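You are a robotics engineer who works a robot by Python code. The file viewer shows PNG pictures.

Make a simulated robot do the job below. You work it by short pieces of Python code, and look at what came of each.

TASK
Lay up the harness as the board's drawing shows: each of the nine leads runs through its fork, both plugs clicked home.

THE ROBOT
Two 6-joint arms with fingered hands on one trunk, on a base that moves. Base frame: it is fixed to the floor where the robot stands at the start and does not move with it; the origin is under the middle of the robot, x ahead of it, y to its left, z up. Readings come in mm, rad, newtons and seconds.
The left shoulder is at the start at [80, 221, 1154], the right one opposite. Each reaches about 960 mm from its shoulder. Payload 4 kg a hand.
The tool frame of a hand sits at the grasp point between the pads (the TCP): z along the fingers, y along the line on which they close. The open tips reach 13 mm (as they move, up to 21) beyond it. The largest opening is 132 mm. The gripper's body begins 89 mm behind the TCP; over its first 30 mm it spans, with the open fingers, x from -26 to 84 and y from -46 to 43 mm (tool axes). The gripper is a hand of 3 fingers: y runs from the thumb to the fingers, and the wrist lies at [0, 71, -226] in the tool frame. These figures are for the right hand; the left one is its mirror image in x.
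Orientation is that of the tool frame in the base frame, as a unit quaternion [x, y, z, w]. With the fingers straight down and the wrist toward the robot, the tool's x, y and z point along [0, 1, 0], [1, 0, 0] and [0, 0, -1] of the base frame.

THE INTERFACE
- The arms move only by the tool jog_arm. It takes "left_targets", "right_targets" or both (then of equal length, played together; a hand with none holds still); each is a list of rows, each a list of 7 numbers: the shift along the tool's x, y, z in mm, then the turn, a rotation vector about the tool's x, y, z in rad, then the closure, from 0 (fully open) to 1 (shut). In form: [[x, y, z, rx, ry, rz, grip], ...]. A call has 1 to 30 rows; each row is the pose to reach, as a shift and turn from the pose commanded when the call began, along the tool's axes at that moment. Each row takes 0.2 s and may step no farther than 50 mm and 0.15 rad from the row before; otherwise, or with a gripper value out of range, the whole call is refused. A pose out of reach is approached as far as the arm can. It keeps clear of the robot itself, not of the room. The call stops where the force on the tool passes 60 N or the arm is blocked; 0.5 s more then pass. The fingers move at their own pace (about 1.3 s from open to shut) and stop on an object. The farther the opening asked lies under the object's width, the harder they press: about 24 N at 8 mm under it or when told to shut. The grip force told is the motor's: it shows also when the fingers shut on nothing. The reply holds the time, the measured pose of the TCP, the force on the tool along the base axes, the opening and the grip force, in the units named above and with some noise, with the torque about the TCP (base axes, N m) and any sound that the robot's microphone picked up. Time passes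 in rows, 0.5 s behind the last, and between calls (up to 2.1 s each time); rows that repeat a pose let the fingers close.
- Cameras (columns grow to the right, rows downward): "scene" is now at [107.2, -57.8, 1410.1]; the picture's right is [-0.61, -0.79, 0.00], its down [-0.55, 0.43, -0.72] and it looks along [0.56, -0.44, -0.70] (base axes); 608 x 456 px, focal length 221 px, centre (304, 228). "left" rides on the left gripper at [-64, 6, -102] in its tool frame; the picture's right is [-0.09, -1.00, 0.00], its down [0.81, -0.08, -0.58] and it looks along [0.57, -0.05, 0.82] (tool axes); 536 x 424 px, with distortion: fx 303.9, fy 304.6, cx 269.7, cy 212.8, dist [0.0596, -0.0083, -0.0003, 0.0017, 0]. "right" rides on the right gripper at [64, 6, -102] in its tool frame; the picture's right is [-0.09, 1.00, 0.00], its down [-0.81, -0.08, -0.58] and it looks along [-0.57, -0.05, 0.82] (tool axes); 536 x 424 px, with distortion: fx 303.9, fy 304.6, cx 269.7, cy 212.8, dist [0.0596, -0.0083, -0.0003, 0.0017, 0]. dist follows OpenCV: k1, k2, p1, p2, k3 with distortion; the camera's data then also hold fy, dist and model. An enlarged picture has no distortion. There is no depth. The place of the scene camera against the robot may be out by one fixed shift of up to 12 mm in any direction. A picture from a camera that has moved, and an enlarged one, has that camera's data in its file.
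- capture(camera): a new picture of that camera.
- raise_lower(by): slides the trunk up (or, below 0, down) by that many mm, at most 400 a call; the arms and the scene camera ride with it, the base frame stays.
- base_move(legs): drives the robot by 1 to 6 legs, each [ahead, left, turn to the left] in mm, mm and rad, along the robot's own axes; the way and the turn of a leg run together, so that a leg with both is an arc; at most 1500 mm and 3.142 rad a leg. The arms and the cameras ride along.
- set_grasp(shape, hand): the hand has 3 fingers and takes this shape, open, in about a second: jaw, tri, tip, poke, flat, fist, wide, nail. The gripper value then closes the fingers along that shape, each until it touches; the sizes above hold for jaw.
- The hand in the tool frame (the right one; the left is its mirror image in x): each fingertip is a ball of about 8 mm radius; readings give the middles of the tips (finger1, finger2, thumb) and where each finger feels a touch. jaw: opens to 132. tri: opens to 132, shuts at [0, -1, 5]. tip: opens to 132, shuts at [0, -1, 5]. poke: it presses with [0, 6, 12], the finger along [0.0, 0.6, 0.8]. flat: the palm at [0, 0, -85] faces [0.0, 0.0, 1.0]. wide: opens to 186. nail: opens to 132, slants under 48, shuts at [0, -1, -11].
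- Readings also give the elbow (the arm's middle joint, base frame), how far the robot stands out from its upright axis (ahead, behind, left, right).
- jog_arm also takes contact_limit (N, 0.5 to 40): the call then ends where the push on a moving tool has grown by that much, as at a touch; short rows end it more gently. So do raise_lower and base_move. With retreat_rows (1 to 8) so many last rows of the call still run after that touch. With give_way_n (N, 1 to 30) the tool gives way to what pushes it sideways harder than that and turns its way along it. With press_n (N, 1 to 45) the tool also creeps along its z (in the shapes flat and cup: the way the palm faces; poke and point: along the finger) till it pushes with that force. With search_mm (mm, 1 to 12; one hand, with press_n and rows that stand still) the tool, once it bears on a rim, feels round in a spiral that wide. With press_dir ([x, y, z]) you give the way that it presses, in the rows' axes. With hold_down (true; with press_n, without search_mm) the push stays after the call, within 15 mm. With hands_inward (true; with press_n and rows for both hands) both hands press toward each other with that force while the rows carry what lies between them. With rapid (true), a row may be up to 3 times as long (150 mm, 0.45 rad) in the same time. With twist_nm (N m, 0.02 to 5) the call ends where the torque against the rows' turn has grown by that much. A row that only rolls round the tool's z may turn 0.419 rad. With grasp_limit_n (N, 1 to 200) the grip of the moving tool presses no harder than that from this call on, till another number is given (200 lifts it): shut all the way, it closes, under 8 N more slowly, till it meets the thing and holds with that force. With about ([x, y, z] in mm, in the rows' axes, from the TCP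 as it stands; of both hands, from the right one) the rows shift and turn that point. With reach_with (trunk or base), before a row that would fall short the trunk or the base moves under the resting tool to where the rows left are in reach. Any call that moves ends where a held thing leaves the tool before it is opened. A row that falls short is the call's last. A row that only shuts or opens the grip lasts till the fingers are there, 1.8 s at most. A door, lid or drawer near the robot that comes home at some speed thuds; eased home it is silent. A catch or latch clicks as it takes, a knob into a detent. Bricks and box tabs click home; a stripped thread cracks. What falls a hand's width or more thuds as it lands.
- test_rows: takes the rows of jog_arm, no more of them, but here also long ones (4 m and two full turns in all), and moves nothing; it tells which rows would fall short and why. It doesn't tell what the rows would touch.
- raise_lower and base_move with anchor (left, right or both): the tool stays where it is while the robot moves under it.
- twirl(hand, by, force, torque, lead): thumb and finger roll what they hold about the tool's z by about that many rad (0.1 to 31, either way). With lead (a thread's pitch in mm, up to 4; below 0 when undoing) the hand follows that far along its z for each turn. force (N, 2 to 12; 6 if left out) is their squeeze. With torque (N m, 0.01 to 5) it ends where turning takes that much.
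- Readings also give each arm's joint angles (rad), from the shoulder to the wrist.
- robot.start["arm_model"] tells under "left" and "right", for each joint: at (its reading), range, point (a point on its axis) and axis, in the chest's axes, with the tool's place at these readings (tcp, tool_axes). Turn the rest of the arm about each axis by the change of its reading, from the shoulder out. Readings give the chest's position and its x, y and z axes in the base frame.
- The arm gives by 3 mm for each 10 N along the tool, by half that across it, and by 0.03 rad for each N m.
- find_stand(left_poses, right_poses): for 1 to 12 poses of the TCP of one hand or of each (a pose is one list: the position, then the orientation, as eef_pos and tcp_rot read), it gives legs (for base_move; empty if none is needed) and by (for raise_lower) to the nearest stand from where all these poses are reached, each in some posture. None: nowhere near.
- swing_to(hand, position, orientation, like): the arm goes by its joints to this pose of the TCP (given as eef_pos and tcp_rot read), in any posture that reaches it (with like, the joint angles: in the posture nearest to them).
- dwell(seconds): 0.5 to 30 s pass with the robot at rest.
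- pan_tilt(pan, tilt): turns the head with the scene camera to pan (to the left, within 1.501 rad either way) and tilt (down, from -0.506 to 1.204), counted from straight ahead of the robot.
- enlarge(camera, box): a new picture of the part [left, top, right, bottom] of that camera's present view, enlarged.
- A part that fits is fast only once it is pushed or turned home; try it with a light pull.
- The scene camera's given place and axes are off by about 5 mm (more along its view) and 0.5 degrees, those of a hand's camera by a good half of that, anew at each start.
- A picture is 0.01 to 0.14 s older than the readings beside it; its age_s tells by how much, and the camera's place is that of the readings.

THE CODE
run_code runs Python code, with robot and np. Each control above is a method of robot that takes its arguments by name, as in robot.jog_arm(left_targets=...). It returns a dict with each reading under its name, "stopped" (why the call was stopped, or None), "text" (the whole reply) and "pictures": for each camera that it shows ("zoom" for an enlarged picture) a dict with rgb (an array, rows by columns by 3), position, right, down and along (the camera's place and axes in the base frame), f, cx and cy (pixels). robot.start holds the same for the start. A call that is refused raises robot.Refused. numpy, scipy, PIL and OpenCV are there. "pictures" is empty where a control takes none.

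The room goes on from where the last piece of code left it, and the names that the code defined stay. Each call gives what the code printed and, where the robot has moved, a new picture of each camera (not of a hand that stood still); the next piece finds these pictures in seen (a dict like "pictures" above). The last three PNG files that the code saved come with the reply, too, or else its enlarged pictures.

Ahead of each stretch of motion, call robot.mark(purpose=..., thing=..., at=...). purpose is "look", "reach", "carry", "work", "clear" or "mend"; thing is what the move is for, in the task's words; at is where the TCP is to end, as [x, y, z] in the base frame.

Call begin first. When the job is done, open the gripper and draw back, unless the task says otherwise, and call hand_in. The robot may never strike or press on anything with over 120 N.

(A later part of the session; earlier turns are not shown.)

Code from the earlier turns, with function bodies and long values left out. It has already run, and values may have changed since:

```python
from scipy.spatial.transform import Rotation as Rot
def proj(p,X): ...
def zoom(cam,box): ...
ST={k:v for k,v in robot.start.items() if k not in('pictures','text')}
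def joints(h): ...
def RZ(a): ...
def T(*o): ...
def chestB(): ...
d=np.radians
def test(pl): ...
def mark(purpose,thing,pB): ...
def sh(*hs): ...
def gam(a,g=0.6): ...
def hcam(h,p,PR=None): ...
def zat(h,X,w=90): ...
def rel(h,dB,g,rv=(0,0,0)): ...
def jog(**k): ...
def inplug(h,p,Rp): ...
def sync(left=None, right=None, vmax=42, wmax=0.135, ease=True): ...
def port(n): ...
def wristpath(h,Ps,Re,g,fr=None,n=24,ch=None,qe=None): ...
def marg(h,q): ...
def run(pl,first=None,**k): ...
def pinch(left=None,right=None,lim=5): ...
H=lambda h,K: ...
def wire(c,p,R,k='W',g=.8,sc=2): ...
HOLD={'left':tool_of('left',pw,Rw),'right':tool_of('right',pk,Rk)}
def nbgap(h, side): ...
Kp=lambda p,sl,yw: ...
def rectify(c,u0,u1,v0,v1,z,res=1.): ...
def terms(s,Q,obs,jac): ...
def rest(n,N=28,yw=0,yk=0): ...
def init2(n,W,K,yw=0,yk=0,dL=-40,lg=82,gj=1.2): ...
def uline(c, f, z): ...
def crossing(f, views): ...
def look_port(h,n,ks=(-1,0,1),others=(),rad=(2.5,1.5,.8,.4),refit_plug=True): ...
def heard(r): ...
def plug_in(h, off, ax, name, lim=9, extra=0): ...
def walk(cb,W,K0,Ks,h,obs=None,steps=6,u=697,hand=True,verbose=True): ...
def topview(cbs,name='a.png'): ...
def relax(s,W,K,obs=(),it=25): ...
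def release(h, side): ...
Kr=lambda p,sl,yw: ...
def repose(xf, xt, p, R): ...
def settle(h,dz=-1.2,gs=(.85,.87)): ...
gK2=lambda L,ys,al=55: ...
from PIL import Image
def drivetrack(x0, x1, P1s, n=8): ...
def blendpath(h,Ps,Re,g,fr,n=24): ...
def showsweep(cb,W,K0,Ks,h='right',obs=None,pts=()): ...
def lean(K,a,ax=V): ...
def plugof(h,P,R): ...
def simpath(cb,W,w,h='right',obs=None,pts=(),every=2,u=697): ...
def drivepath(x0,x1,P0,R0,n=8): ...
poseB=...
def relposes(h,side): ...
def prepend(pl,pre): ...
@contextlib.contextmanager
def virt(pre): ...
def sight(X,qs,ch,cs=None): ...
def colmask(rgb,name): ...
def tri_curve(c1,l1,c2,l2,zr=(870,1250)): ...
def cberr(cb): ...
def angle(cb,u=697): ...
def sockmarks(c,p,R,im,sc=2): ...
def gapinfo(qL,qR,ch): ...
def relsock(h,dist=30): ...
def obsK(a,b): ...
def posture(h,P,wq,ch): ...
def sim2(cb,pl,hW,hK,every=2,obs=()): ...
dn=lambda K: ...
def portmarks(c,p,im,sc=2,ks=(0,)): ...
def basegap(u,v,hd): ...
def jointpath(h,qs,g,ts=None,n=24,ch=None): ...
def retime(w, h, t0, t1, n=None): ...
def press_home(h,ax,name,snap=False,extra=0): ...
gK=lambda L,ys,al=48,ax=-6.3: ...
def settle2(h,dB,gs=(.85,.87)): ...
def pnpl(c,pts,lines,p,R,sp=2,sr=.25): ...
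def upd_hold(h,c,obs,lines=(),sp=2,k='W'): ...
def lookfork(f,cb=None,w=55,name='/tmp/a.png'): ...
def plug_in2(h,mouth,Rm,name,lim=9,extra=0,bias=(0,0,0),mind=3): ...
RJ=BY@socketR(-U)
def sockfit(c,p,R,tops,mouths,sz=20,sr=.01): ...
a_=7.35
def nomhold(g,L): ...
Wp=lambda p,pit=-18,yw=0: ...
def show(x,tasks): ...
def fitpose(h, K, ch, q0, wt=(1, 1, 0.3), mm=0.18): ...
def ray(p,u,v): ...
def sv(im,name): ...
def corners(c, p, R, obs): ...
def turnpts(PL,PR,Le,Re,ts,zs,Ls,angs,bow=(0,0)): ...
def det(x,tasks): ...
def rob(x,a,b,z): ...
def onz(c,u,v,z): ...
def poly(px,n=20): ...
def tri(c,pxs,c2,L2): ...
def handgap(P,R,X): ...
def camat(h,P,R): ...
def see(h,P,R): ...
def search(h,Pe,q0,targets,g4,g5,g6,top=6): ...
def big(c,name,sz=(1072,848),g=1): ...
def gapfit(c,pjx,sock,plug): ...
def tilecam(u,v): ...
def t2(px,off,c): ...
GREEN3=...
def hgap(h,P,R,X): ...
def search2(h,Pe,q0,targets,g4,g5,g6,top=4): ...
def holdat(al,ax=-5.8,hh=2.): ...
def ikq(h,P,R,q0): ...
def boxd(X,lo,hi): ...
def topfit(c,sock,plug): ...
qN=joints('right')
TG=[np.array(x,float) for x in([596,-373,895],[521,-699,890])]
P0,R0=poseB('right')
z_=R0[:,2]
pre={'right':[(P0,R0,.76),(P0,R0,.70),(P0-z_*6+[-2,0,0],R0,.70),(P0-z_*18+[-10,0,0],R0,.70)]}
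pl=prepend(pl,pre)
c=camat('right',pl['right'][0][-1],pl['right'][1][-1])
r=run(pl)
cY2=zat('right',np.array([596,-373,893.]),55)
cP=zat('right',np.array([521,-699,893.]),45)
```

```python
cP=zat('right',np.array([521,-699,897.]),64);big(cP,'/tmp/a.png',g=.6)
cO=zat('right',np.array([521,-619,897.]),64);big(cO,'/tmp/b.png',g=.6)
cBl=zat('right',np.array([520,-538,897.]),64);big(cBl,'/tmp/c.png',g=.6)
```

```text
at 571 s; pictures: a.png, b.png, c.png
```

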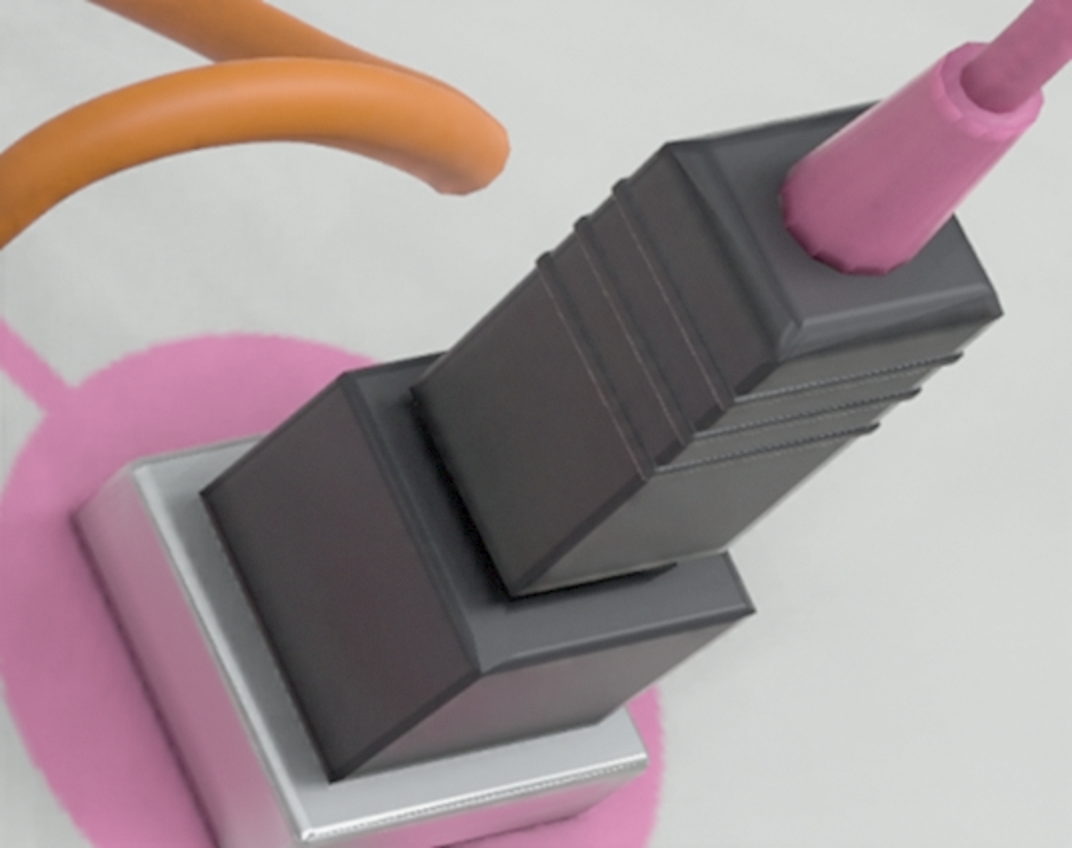

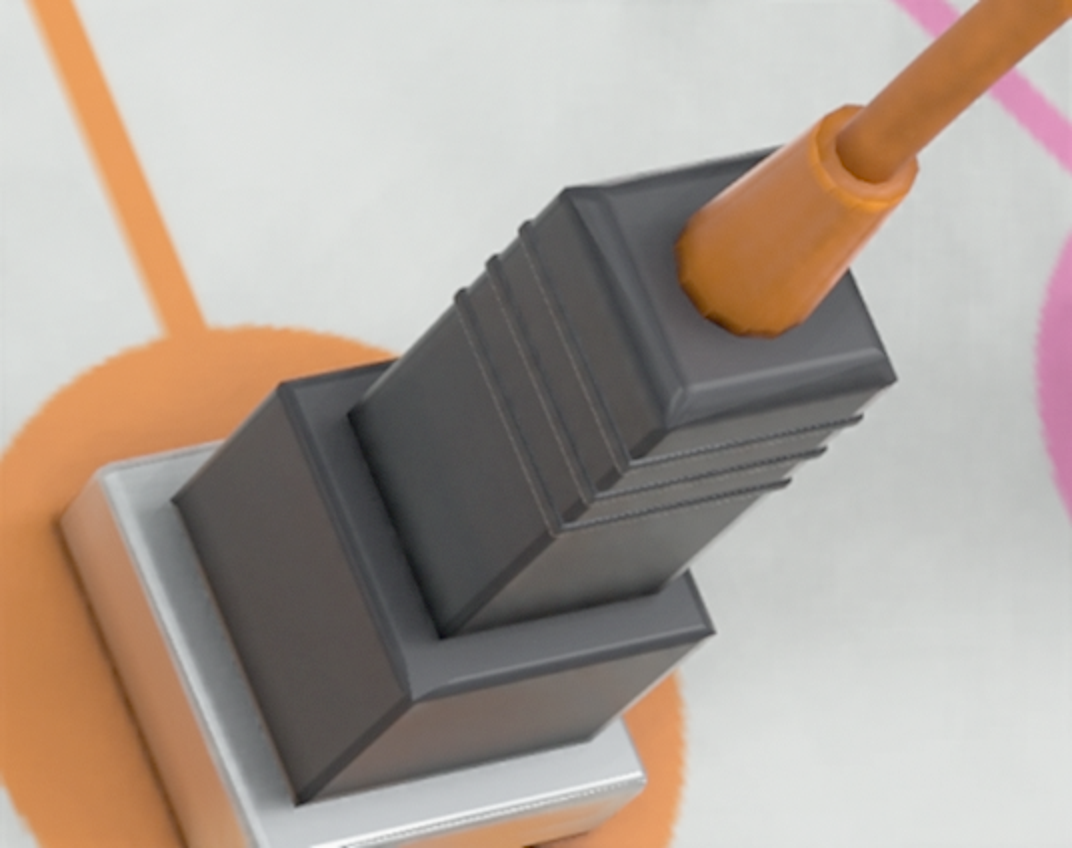

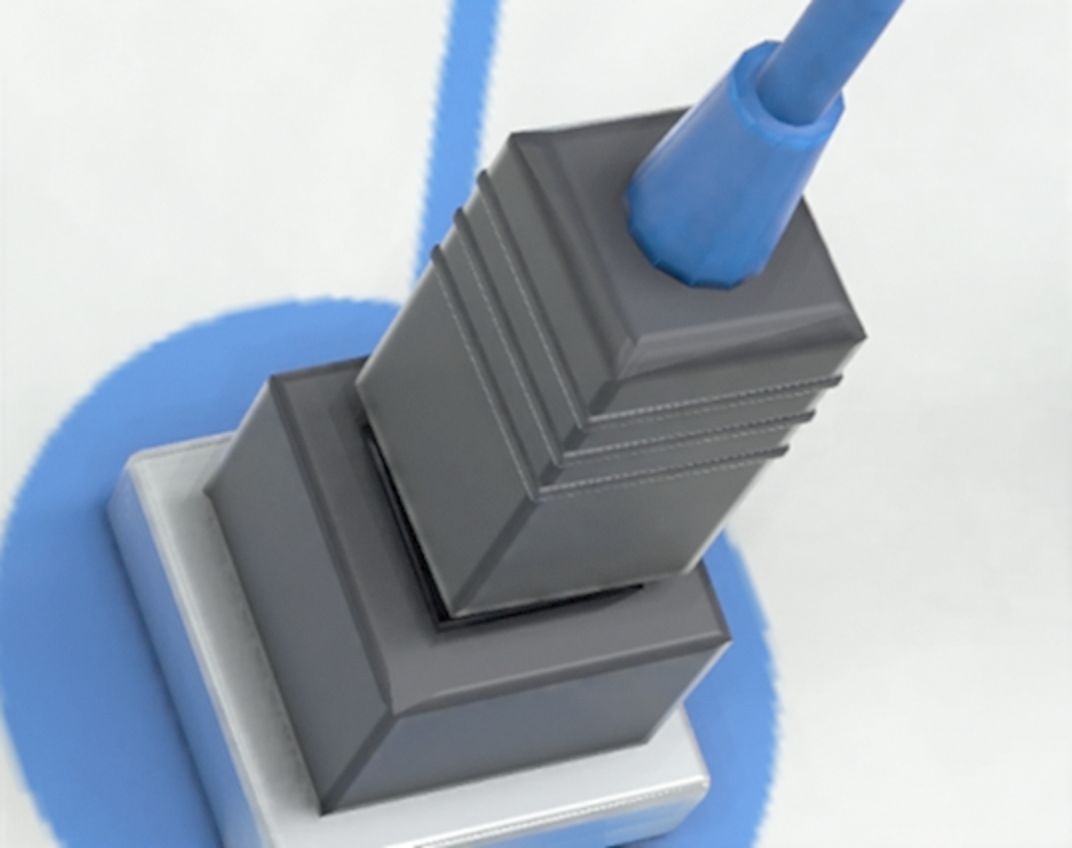

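```python
print('pink');GP=gapfit(cP,np.array([521,-699,885.5]),[((0,-10.5,10.5),(478,675)),((0,10.5,10.5),(757,612)),((0,-10.5,-10.5),(342,373))],
 [((11,-a_,a_),(514,598)),((11,-a_,-a_),(412,388)),((-9.6,-a_,-a_),(666,142)),((-9.6,a_,a_),(1003,314)),((-9.6,-a_,a_),(778,362))])
print('orange');GO=gapfit(cO,np.array([521,-619,885.5]),[((0,-10.5,10.5),(411,702)),((0,10.5,10.5),(717,633)),((0,-10.5,-10.5),(279,382))],
 [((11,-a_,a_),(443,638)),((11,-a_,-a_),(349,413)),((-9.6,-a_,-a_),(565,187)),((-9.6,a_,a_),(898,380)),((-9.6,-a_,a_),(667,432))])
print('blue');GB=gapfit(cBl,np.array([520,-538,885.5]),[((0,-10.5,10.5),(391,715)),((0,10.5,10.5),(733,641)),((0,-10.5,-10.5),(271,376))],
 [((11,-a_,a_),(452,618)),((11,-a_,-a_),(356,380)),((11,a_,a_),(690,570)),((-9.6,-a_,-a_),(512,133)),((-9.6,a_,a_),(867,336)),((-9.6,-a_,a_),(612,383))])
print([np.round(port(k)[0] if isinstance(port(k),tuple) else port(k),1) for k in(1,5,9)])
```

```text
pink
rms 0.10
rms 0.21
[ 519.2 -699.1  885.5] [ 1.16  0.56 12.54] [ 2.2 -3.5  3.7]
orange
rms 0.05
rms 0.14
[ 520.  -619.3  885.5] [ 0.02  0.12 11.63] [-0.   0.3  0.7]
blue
rms 0.07
rms 0.11
[ 520.7 -539.4  885.5] [ 0.09  0.18 15.53] [ 0.2 -3.  -2.7]
[array([ 858.4, -491. ,  899.4]), array([ 857.4, -619. ,  899.4]), array([ 856.4, -747. ,  899.4])]
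at 571 s; pictures: none, as the robot has not moved
```

```python
strips=[]
for vc,(v0,v1) in ((-523,(-571,-475)),(-619,(-667,-571)),(-715,(-763,-667))):
    c=zat('scene',np.array([850,vc,905.]),37)
    strips.append(rectify(c,820,880,v0,v1,907,1/6))
im=gam(np.concatenate(strips,1),1.8);Image.fromarray(im).save('/tmp/a.png')
cs7=zat('scene',np.array([520,-836,895.]),37);cs8=zat('scene',np.array([596,-864,895.]),37);cs9=zat('scene',np.array([671,-864,895.]),37);cs4=zat('scene',np.array([520,-538,895.]),37)
ims=[]
for c in(cs7,cs8,cs9,cs4):
    a=gam(c['rgb'],.45);h_,w_=a.shape[:2];ims.append(np.array(Image.fromarray(a[h_//2-90:h_//2+90,w_//2-90:w_//2+90]).resize((720,720),Image.BICUBIC)))
Image.fromarray(np.concatenate([np.concatenate(ims[i:i+2],1) for i in(0,2)],0)).save('/tmp/b.png')
```

```text
at 571 s; pictures: a.png, b.png
```

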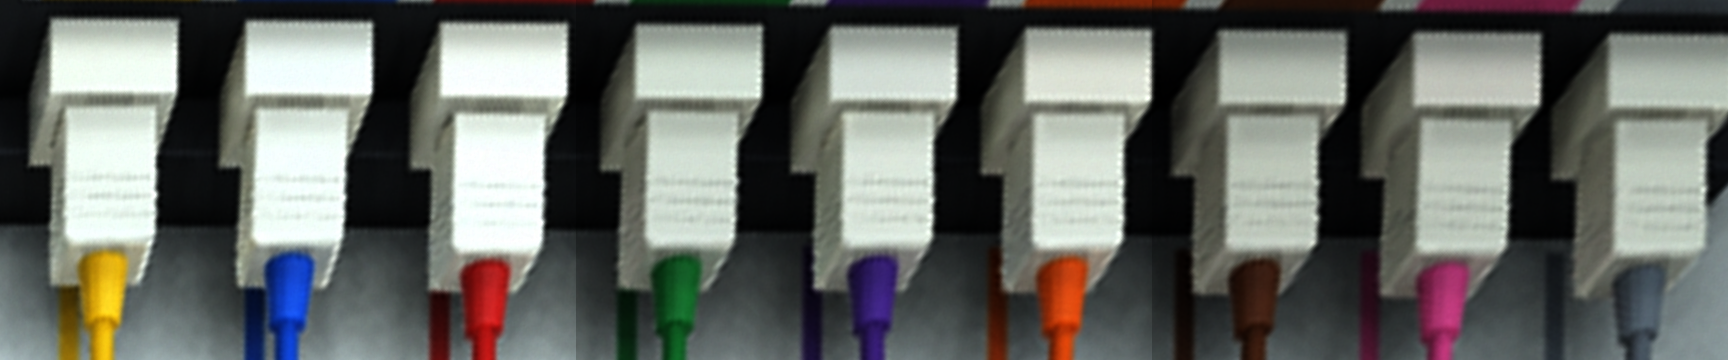

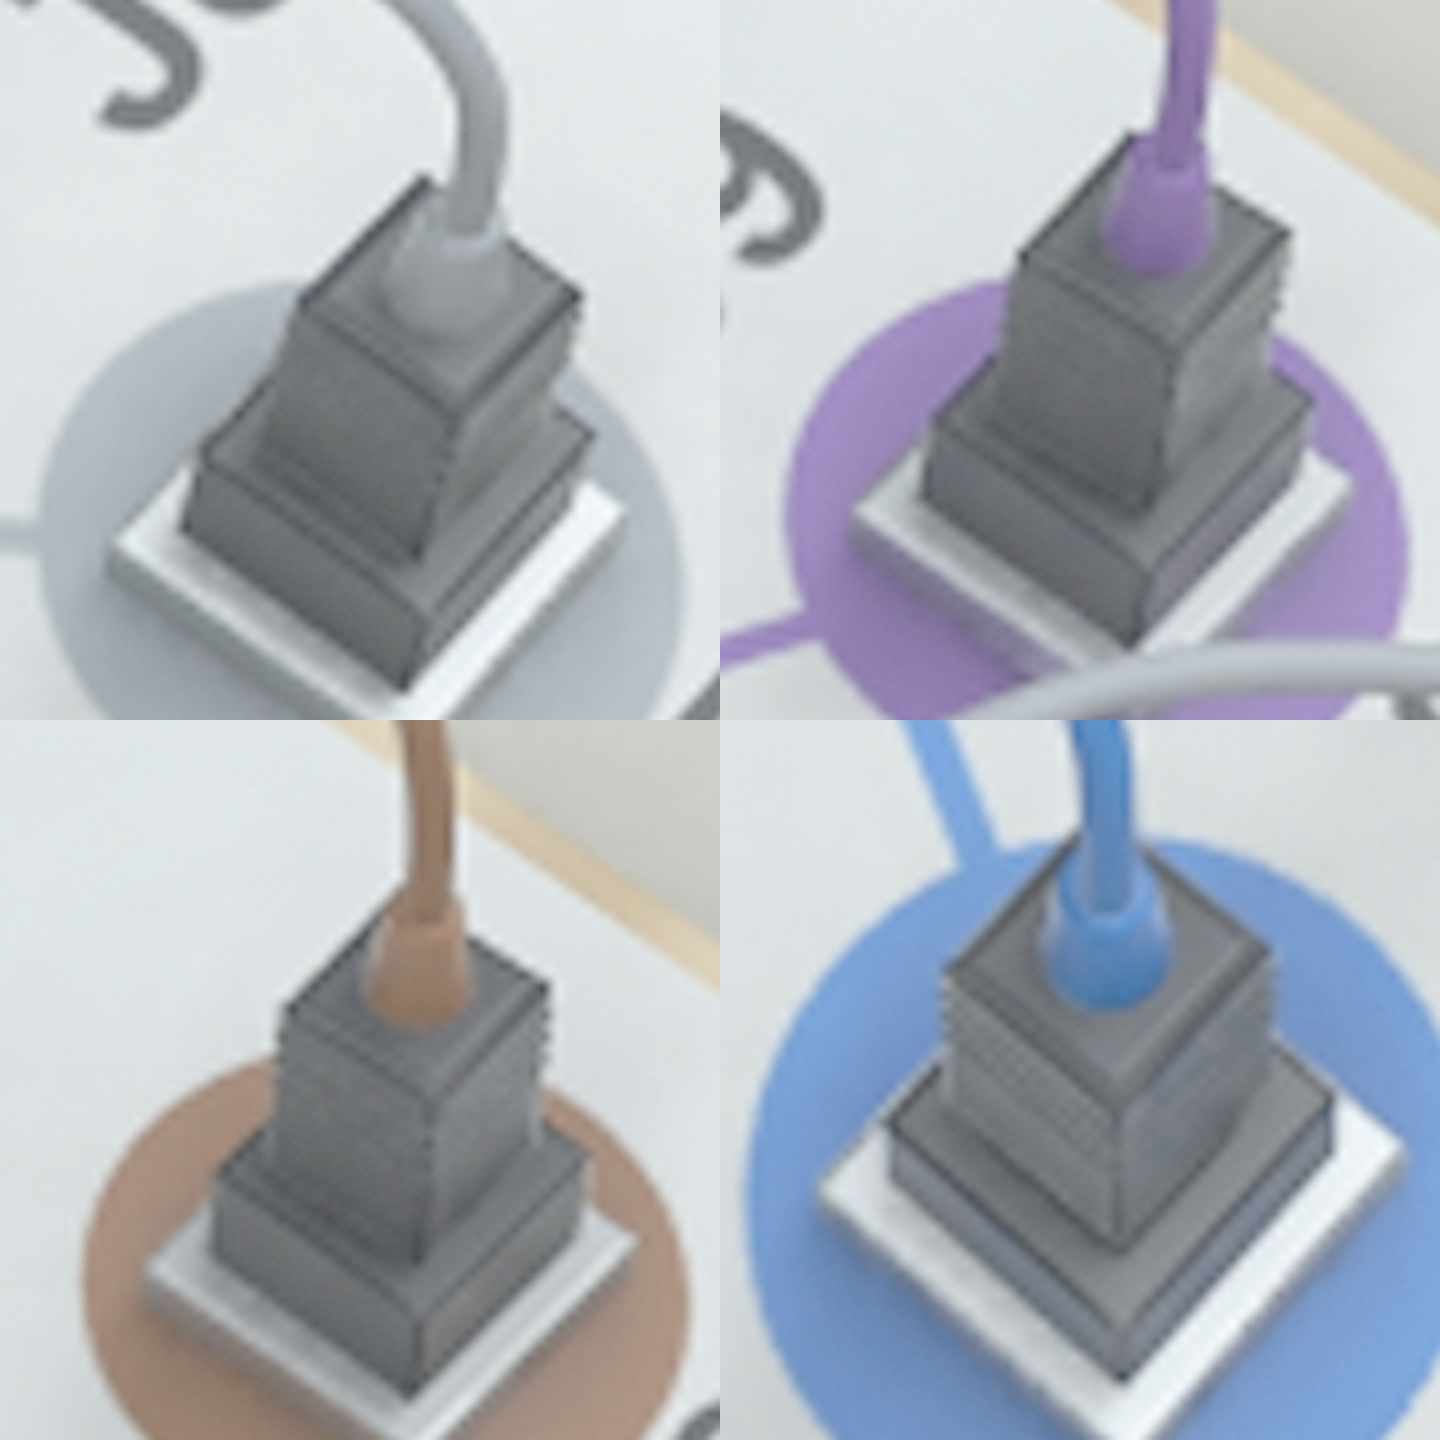

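```python
ims=[]
for k in range(1,10):
    c=zat('scene',port(k)+[-8,0,3],37);u,v=proj(c,port(k)+[-8,0,3]).round().astype(int)
    a=gam(c['rgb'],2.2);ims.append(np.array(Image.fromarray(a[v-70:v+70,u-70:u+70]).resize((490,490),Image.LANCZOS)))
Image.fromarray(np.concatenate([np.concatenate(ims[i:i+3],1) for i in(0,3,6)],0)).save('/tmp/a.png')
```

```text
at 571 s; pictures: a.png
```

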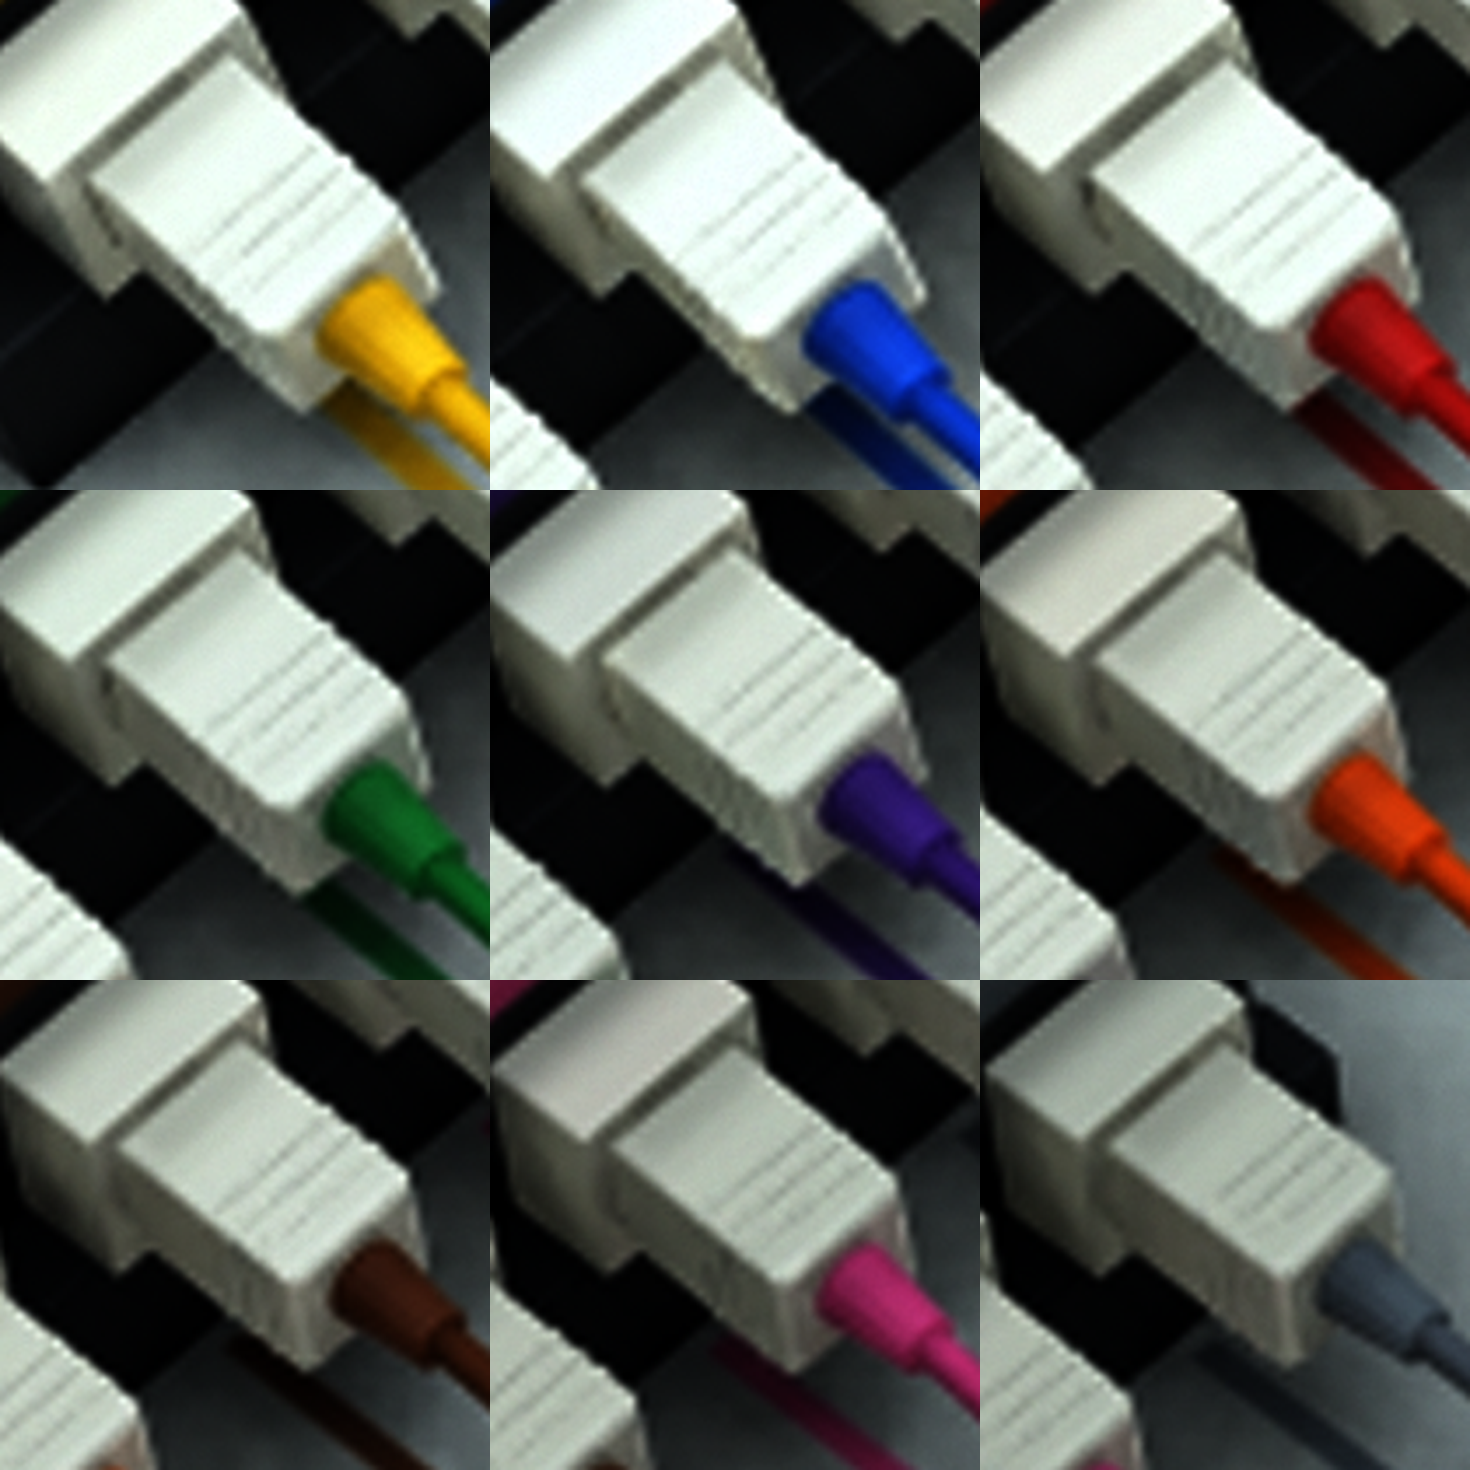

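```python
cRf=hcam('right',zoom('right',[306,0,536,182]));big(cRf,'/tmp/a.png')
cSf=zat('scene',np.array([560,-620,920.]),80);big(cSf,'/tmp/b.png',(1216,912))
```

```text
at 571 s; pictures: a.png, b.png
```

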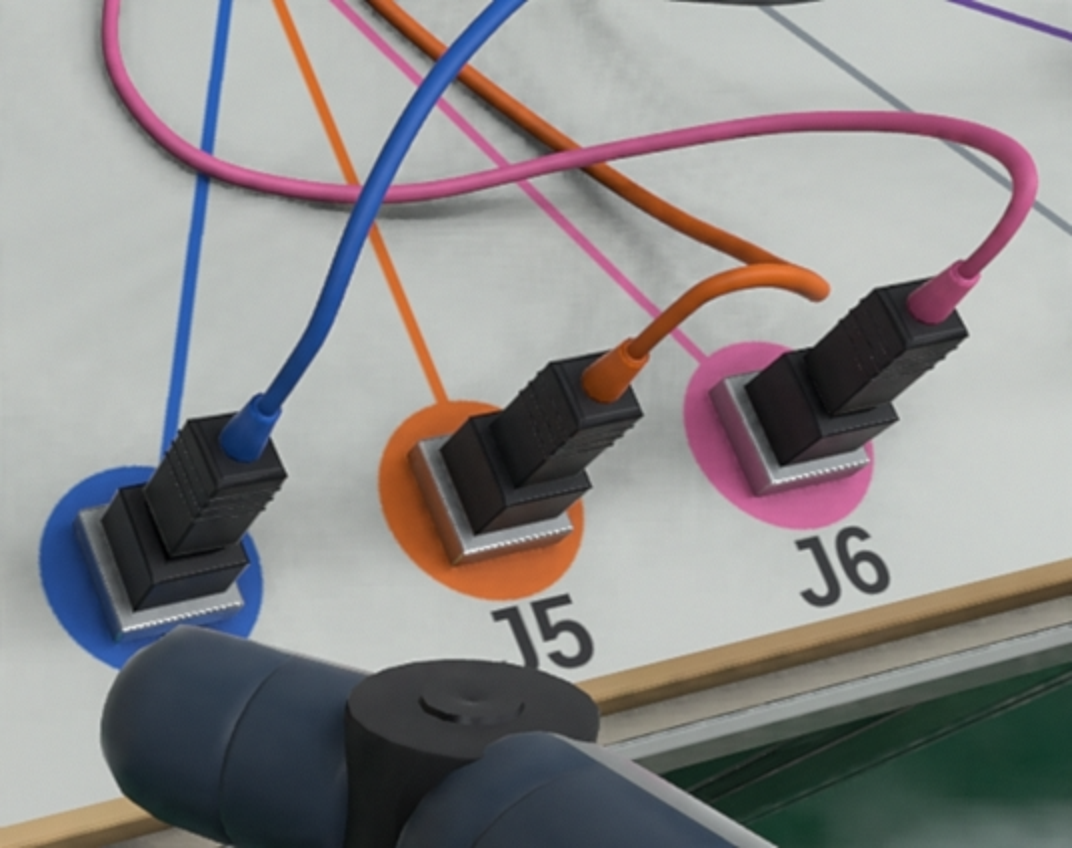

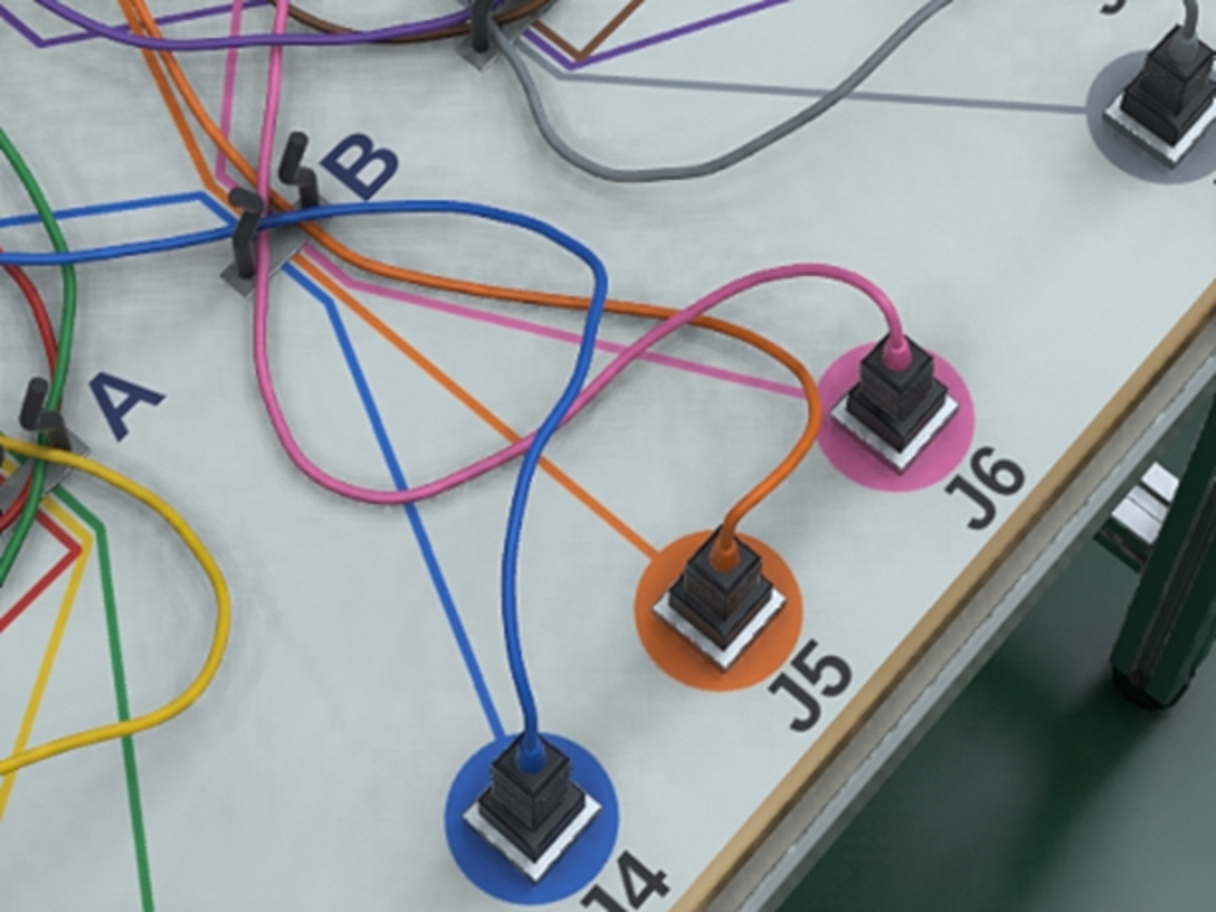

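```python
print('blue');B3=tri(cSf,[(530,725),(518,670),(508,600),(513,530),(535,450),(575,390),(595,320)],cRf,poly([(270,400),(315,340),(345,260),(385,170),(440,80),(510,0)])/2)
print('orange');O3=tri(cSf,[(728,525),(765,485),(800,445),(815,405),(795,360),(730,328),(640,307)],cRf,poly([(638,347),(690,300),(750,275),(800,280),(820,292),(800,275),(740,248),(660,205),(570,148),(470,75),(375,0)])/2)
print('pink');K3=tri(cSf,[(896,330),(880,295),(830,270),(780,275),(720,297),(650,338),(580,402)],cRf,poly([(970,268),(1010,220),(1027,180),(1005,145),(940,125),(840,121),(720,133),(600,152),(480,182),(380,194),(280,185)])/2)
HOLD['right']=holdat(24,-4.8,2.6)
for nm,(ps,pp) in(('blue',GB),('pink',GP)):
    for al in(14,24):
      for yw in(0,-90):
        HOLD['right']=holdat(al,-4.8,2.6);g=H('right',(pp,RZ(d(yw))@RJ));q,e=ikq('right',*g,joints('right'))
        print(nm,al,yw,g[0].round(),q.round(2),round(e,3),'marg %.2f'%marg('right',q),[round(hgap('right',*g,poly(X,6))) for X in(B3,O3,K3)])
```

```text
blue
(530, 725) [ 522. -539.  948.] 0.8
(518, 670) [ 533. -546.  955.] 0.5
(508, 600) [ 545. -556.  965.] 5.3
(513, 530) [ 562. -577.  943.] 4.7
(535, 450) [ 594. -621.  870.] 0.6
(575, 390) [ 598. -643.  870.] 27.8
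(595, 320) [ 599. -654.  900.] 38.5
orange
(728, 525) [ 519. -615.  947.] 1.0
(765, 485) [ 522. -636.  931.] 0.5
(800, 445) [ 524. -654.  923.] 0.5
(815, 405) [ 532. -672.  910.] 0.1
(795, 360) [ 549. -686.  892.] 0.4
(730, 328) [ 574. -687.  877.] 0.7
(640, 307) [ 601. -677.  870.] 2.8
pink
(896, 330) [ 524. -698.  928.] 0.6
(880, 295) [ 534. -702.  931.] 0.8
(830, 270) [ 552. -703.  921.] 1.1
(780, 275) [ 565. -697.  909.] 0.8
(720, 297) [ 578. -686.  895.] 0.8
(650, 338) [ 590. -668.  878.] 0.7
(580, 402) [ 594. -641.  870.] 0.0
blue 14 0 [ 515. -531.  906.] [-0.38 -0.38  1.76  0.83 -0.92  1.2 ] 0.0 marg 0.44 [35, 43, 109]
blue 14 -90 [ 529. -533.  906.] [-0.92  0.05  1.38 -0.87 -1.23  3.  ] 0.944 marg 0.00 [26, 75, 96]
blue 24 0 [ 515. -531.  907.] [-0.42 -0.31  1.77  0.65 -1.07  1.44] 0.0 marg 0.46 [31, 40, 109]
blue 24 -90 [ 529. -533.  907.] [-0.82 -0.01  1.51 -0.67 -1.18  3.  ] 0.813 marg 0.00 [24, 76, 95]
pink 14 0 [ 514. -690.  903.] [ 0.13 -0.15  1.56  0.88 -1.32  0.86] 0.0 marg 0.51 [53, -8, 26]
pink 14 -90 [ 529. -693.  903.] [-0.47 -0.    1.42 -0.77 -0.9   3.  ] 0.59 marg 0.00 [51, 7, -3]
pink 24 0 [ 515. -690.  904.] [ 0.05 -0.1   1.57  0.73 -1.38  1.07] 0.0 marg 0.63 [48, -3, 25]
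pink 24 -90 [ 529. -693.  904.] [-0.37 -0.01  1.48 -0.49 -0.91  3.  ] 0.376 marg 0.00 [53, 12, -1]
at 571 s; pictures: none, as the robot has not moved
```

```python
HOLD['right']=holdat(22,-4.8,2.6)
pB_=GB[0]+[.6,0,14.6];gB=H('right',(pB_,RJ));Ppre=gB[0]-gB[1][:,2]*22
qe,e=ikq('right',Ppre,gB[1],joints('right'));print(Ppre,qe.round(2))
wr=wristpath('right',[[462,-470,992],[490,-510,958],Ppre],gB[1],.76,fr=[.45,.9,1],n=24,qe=qe)
pl=sync(None,wr,vmax=30,wmax=.1);test(pl)
print([round(hgap('right',P,R,np.r_[GREEN3,poly(B3[:4],6)])) for P,R in zip(*pl['right'][:2])])
mark('mend',"blue lead's black plug, standing proud of J4",Ppre)
r=run(pl);sh('right')
cM=zat('right',pB_,130)
im=wire(cM,pB_,RJ,'K',.6);im=sockmarks(cM,GB[0],RJ,im);Image.fromarray(im).save('/tmp/a.png')
```

```text
[ 508.404 -526.224  925.98 ] [-0.42 -0.36  1.85  0.66 -1.07  1.44]
right rows 8 ikerr 0.000 marg 0.39 dq 0.15 low 124 qend [-0.43 -0.35  1.85  0.65 -1.07  1.45]
armgap 172 at 0
every row is in reach
[83, 74, 67, 61, 37, 19, 17, 22]
['stops so far: 2']
t 573.0 right [ 507.3 -525.   925.2] F [ 0.1  0.  -0.7] w 33.2 gf 0.1 tips [[11.8, 24.2, 4.9], [-11.8, 24.3, 4.6], [0.0, -24.5, 3.8]] []
at 573 s; pictures: scene, right, a.png
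```

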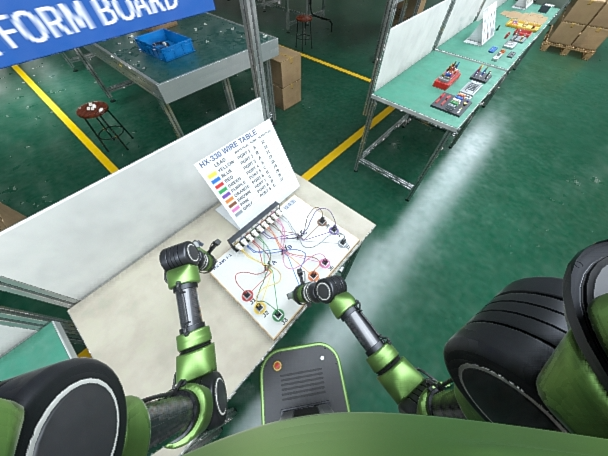

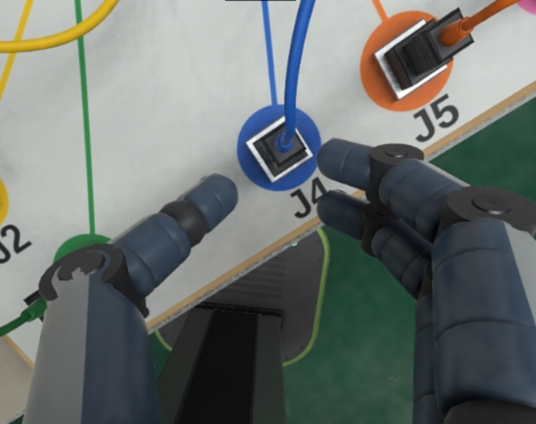

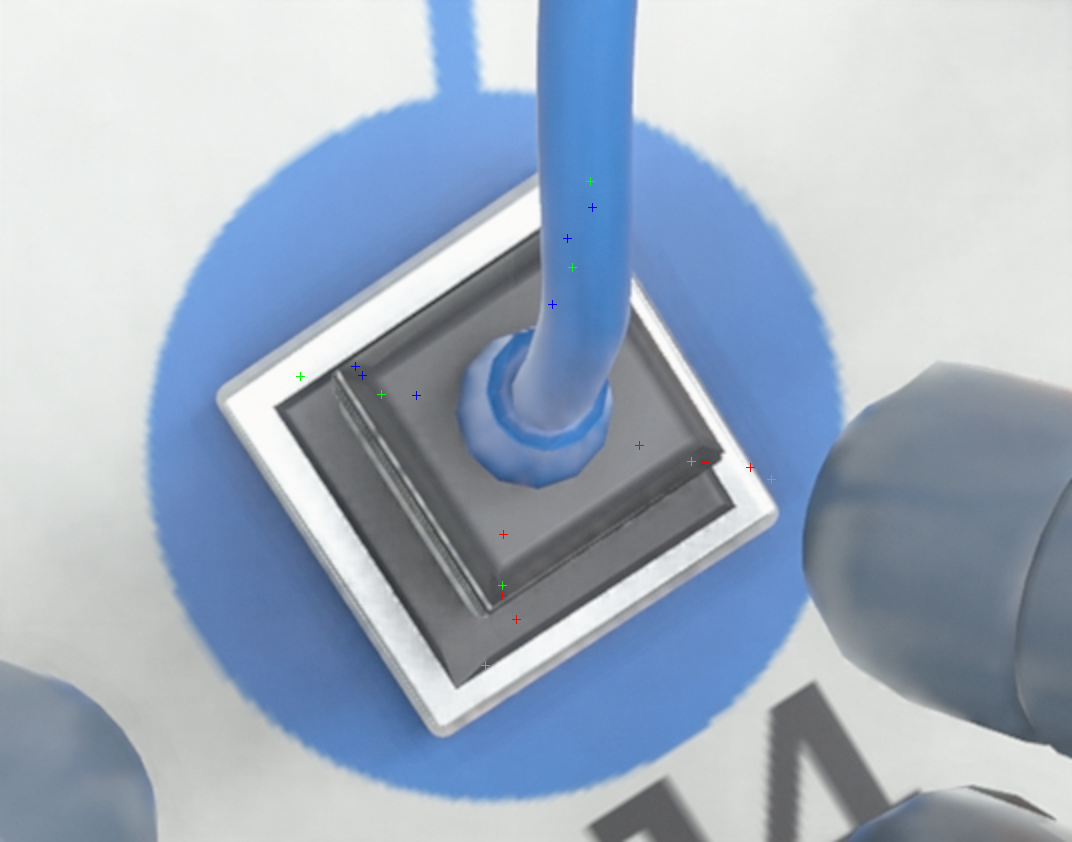

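```python
pS,_=pnpl(cM,[((0,-10.5,-10.5),(274,408)),((0,-10.5,10.5),(458,688)),((0,10.5,10.5),(737,506))],[((0,-10.5,-10.5),(0,10.5,-10.5),[(530,238)])],GB[0],RJ,sp=(4,4,.5),sr=.004)
pp,RR=pnpl(cM,[((-9.6,-a_,-a_),(338,367)),((-9.6,-a_,a_),(494,606)),((-9.6,a_,a_),(722,455))],[],pS+[0,0,15],RJ,sp=(1,1,1),sr=.05);print(pS,pp-pS,np.degrees(Rot.from_matrix(RJ.T@RR).as_rotvec()))
pB_=pS+[.5,-.2,14.5];gB=H('right',(pB_,RJ));P0,R0=poseB('right');print(gB[0]-P0)
mark('reach',"blue lead's black plug",gB[0])
pinch(right=gB)
print([(RJ.T@(poseB('right')[0]+poseB('right')[1]@np.array(t)-pB_)).round(1).tolist() for t in ST['right_fingertips']],poseB('right')[0]-gB[0])
cM3=zat('right',pS+[0,0,14],130)
im=wire(cM3,pB_,RJ,'K',.6);im=sockmarks(cM3,pS,RJ,im);Image.fromarray(im).save('/tmp/a.png')
```

```text
rms 0.20
rms 0.13
[ 520.144 -536.998  884.965] [ 1.687 -1.17  14.397] [ 0.059 -1.553 -3.076]
[  7.493  -3.799 -20.131]
['stops so far: 2']
t 574.3 right [ 514.4 -530.   905.6] F [-0.8  0.3  0.5] w 33.2 gf 0.0 tips [[11.8, 24.2, 4.9], [-11.8, 24.3, 4.6], [0.0, -24.5, 3.8]] []
[[-7.1, 20.2, 6.7], [1.7, 10.1, 26.1], [-1.7, -27.9, -6.6]] [-0.42  -1.131  0.531]
at 574 s; pictures: scene, right, a.png
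```

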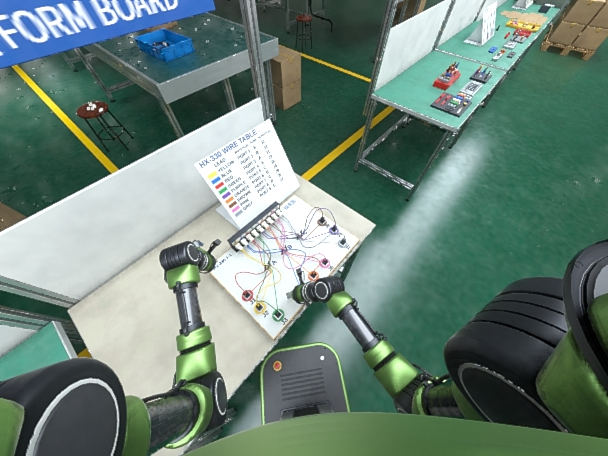

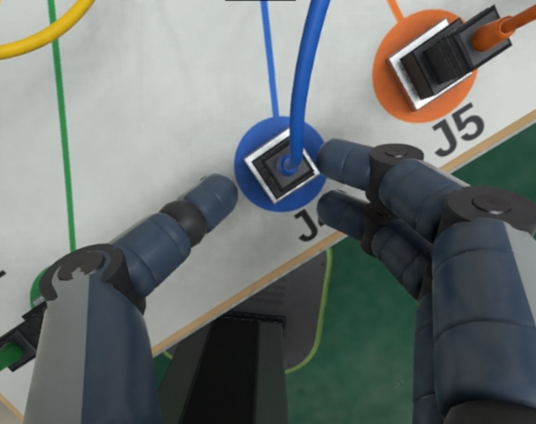

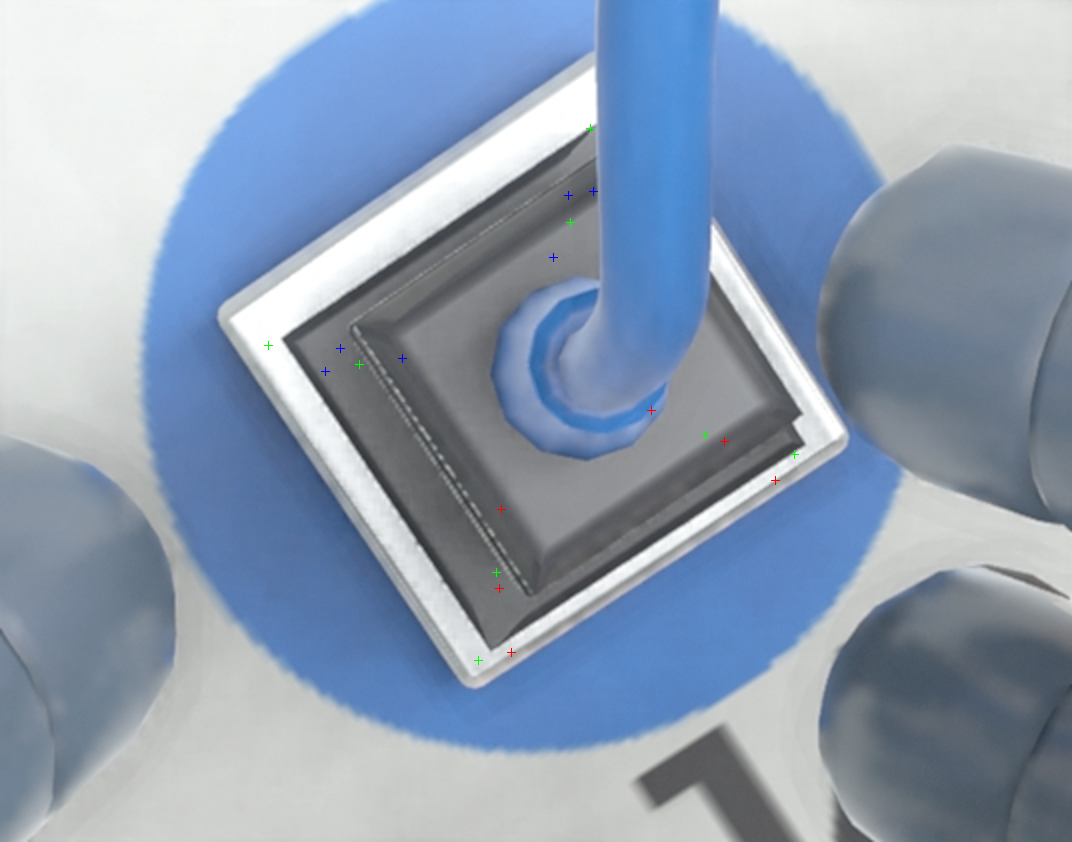

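```python
pS=pS+[0,-.85,0]
r=jog(right_targets=[rel('right',np.array([1.2,.2,-.5]),.8),rel('right',np.array([1.2,.2,-.5]),1)]);sh('right');inplug('right',pS+[.8,0,14.5],RJ)
cM4=zat('right',pS+[0,0,14],130);big(cM4,'/tmp/a.png',g=.6)
```

```text
['stops so far: 2']
t 576.9 right [ 515.4 -530.4  904.3] F [-2.1  0.6 -0.5] w 4.6 gf 16.5 tips [[11.8, 18.3, 5.2], [-12.1, 2.6, 4.8], [0.6, -6.3, 2.9]] [('right_touch', [[8.6, 13.8, 4.4], [-7.9, 0.7, 10.1], [2.4, -1.0, 4.5]])]
right tips [[-5.3, 14.8, 3.1], [4.1, -9.3, 15.2], [-2.1, -12.1, 1.2]] touch [[-4.6, 9.3, 3.8], [7.5, -8.0, 9.2], [-1.6, -6.3, 1.8]]
at 577 s; pictures: scene, right, a.png
```

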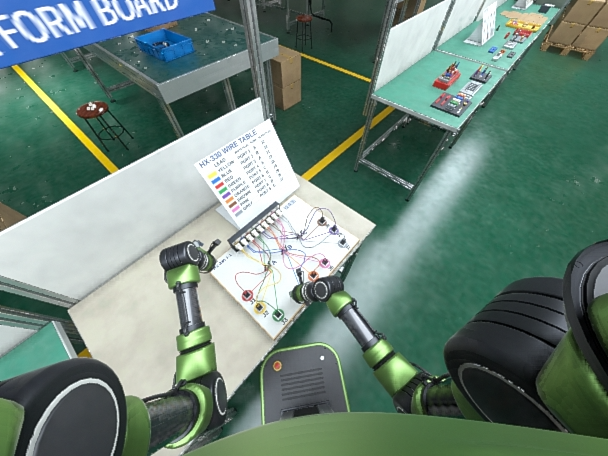

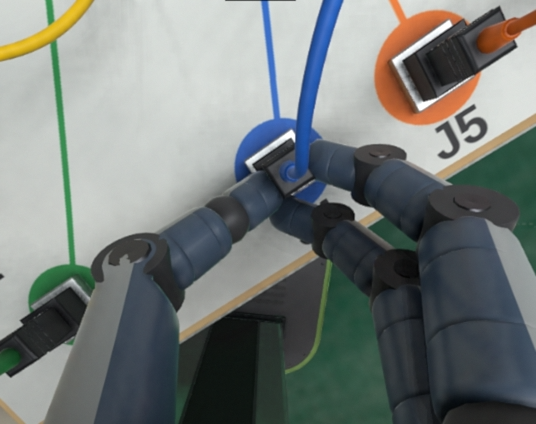

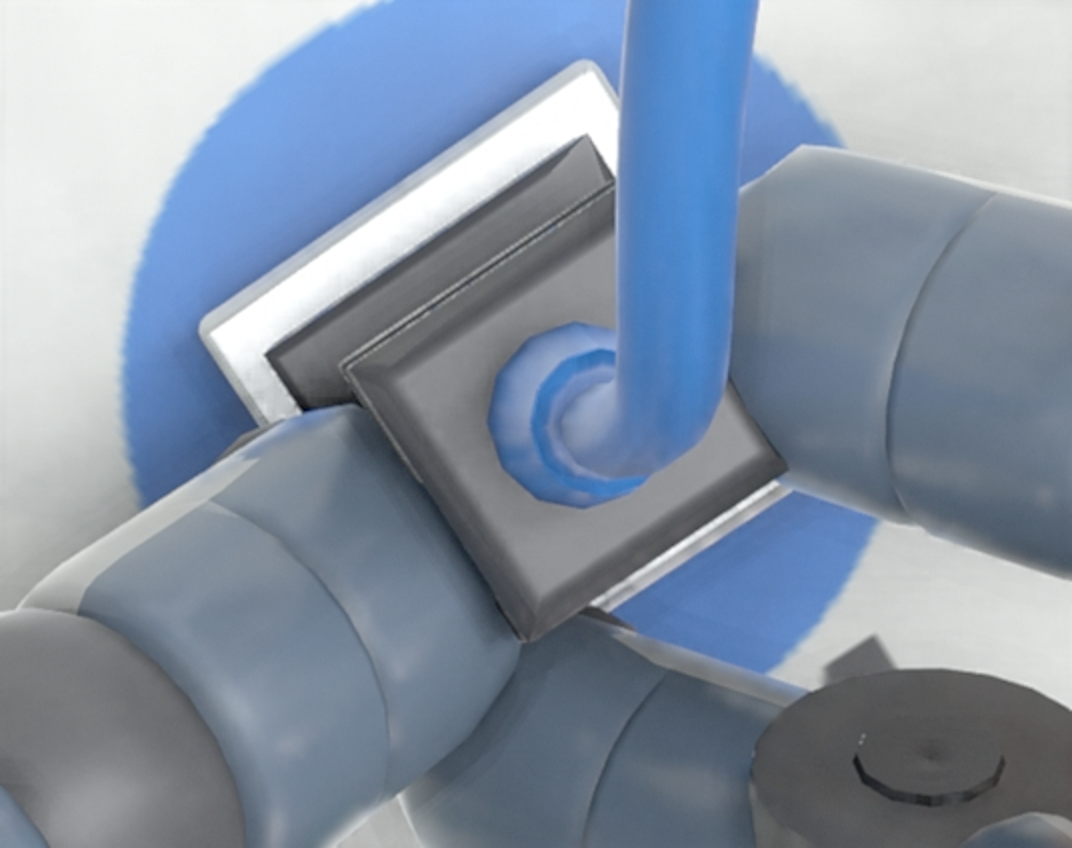

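```python
P1=poseB('right')[0];mark('work',"press the blue lead's black plug home in J4",P1-[0,0,4])
r=jog(right_targets=[rel('right',np.array([-.9,0,-x]),1) for x in np.linspace(2.5,14,6)],contact_limit=26);sh('right');print('went',(poseB('right')[0]-P1).round(1),heard(r))
inplug('right',pS+[0,0,11.6],RJ)
cM5=zat('right',pS+[0,0,14],130);big(cM5,'/tmp/a.png',g=.6)
```

```text
['stops so far: 2']
t 578.7 right [ 515.2 -527.6  899.4] F [-3.   5.7 17.4] w 5.9 gf 23.6 tips [[11.4, 18.4, 4.3], [-12.4, -0.6, 2.0], [0.1, -5.1, 1.7]] [('right_touch', [[8.5, 13.7, 3.1], None, [0.2, -0.7, 2.6]])]
went [-0.1  2.8 -4.9] []
right tips [[-4.2, 11.7, 3.2], [4.0, -15.6, 14.1], [-1.1, -14.2, 1.9]] touch [[-3.9, 6.1, 3.7], None, [-0.5, -10.2, 3.6]]
at 579 s; pictures: scene, right, a.png
```

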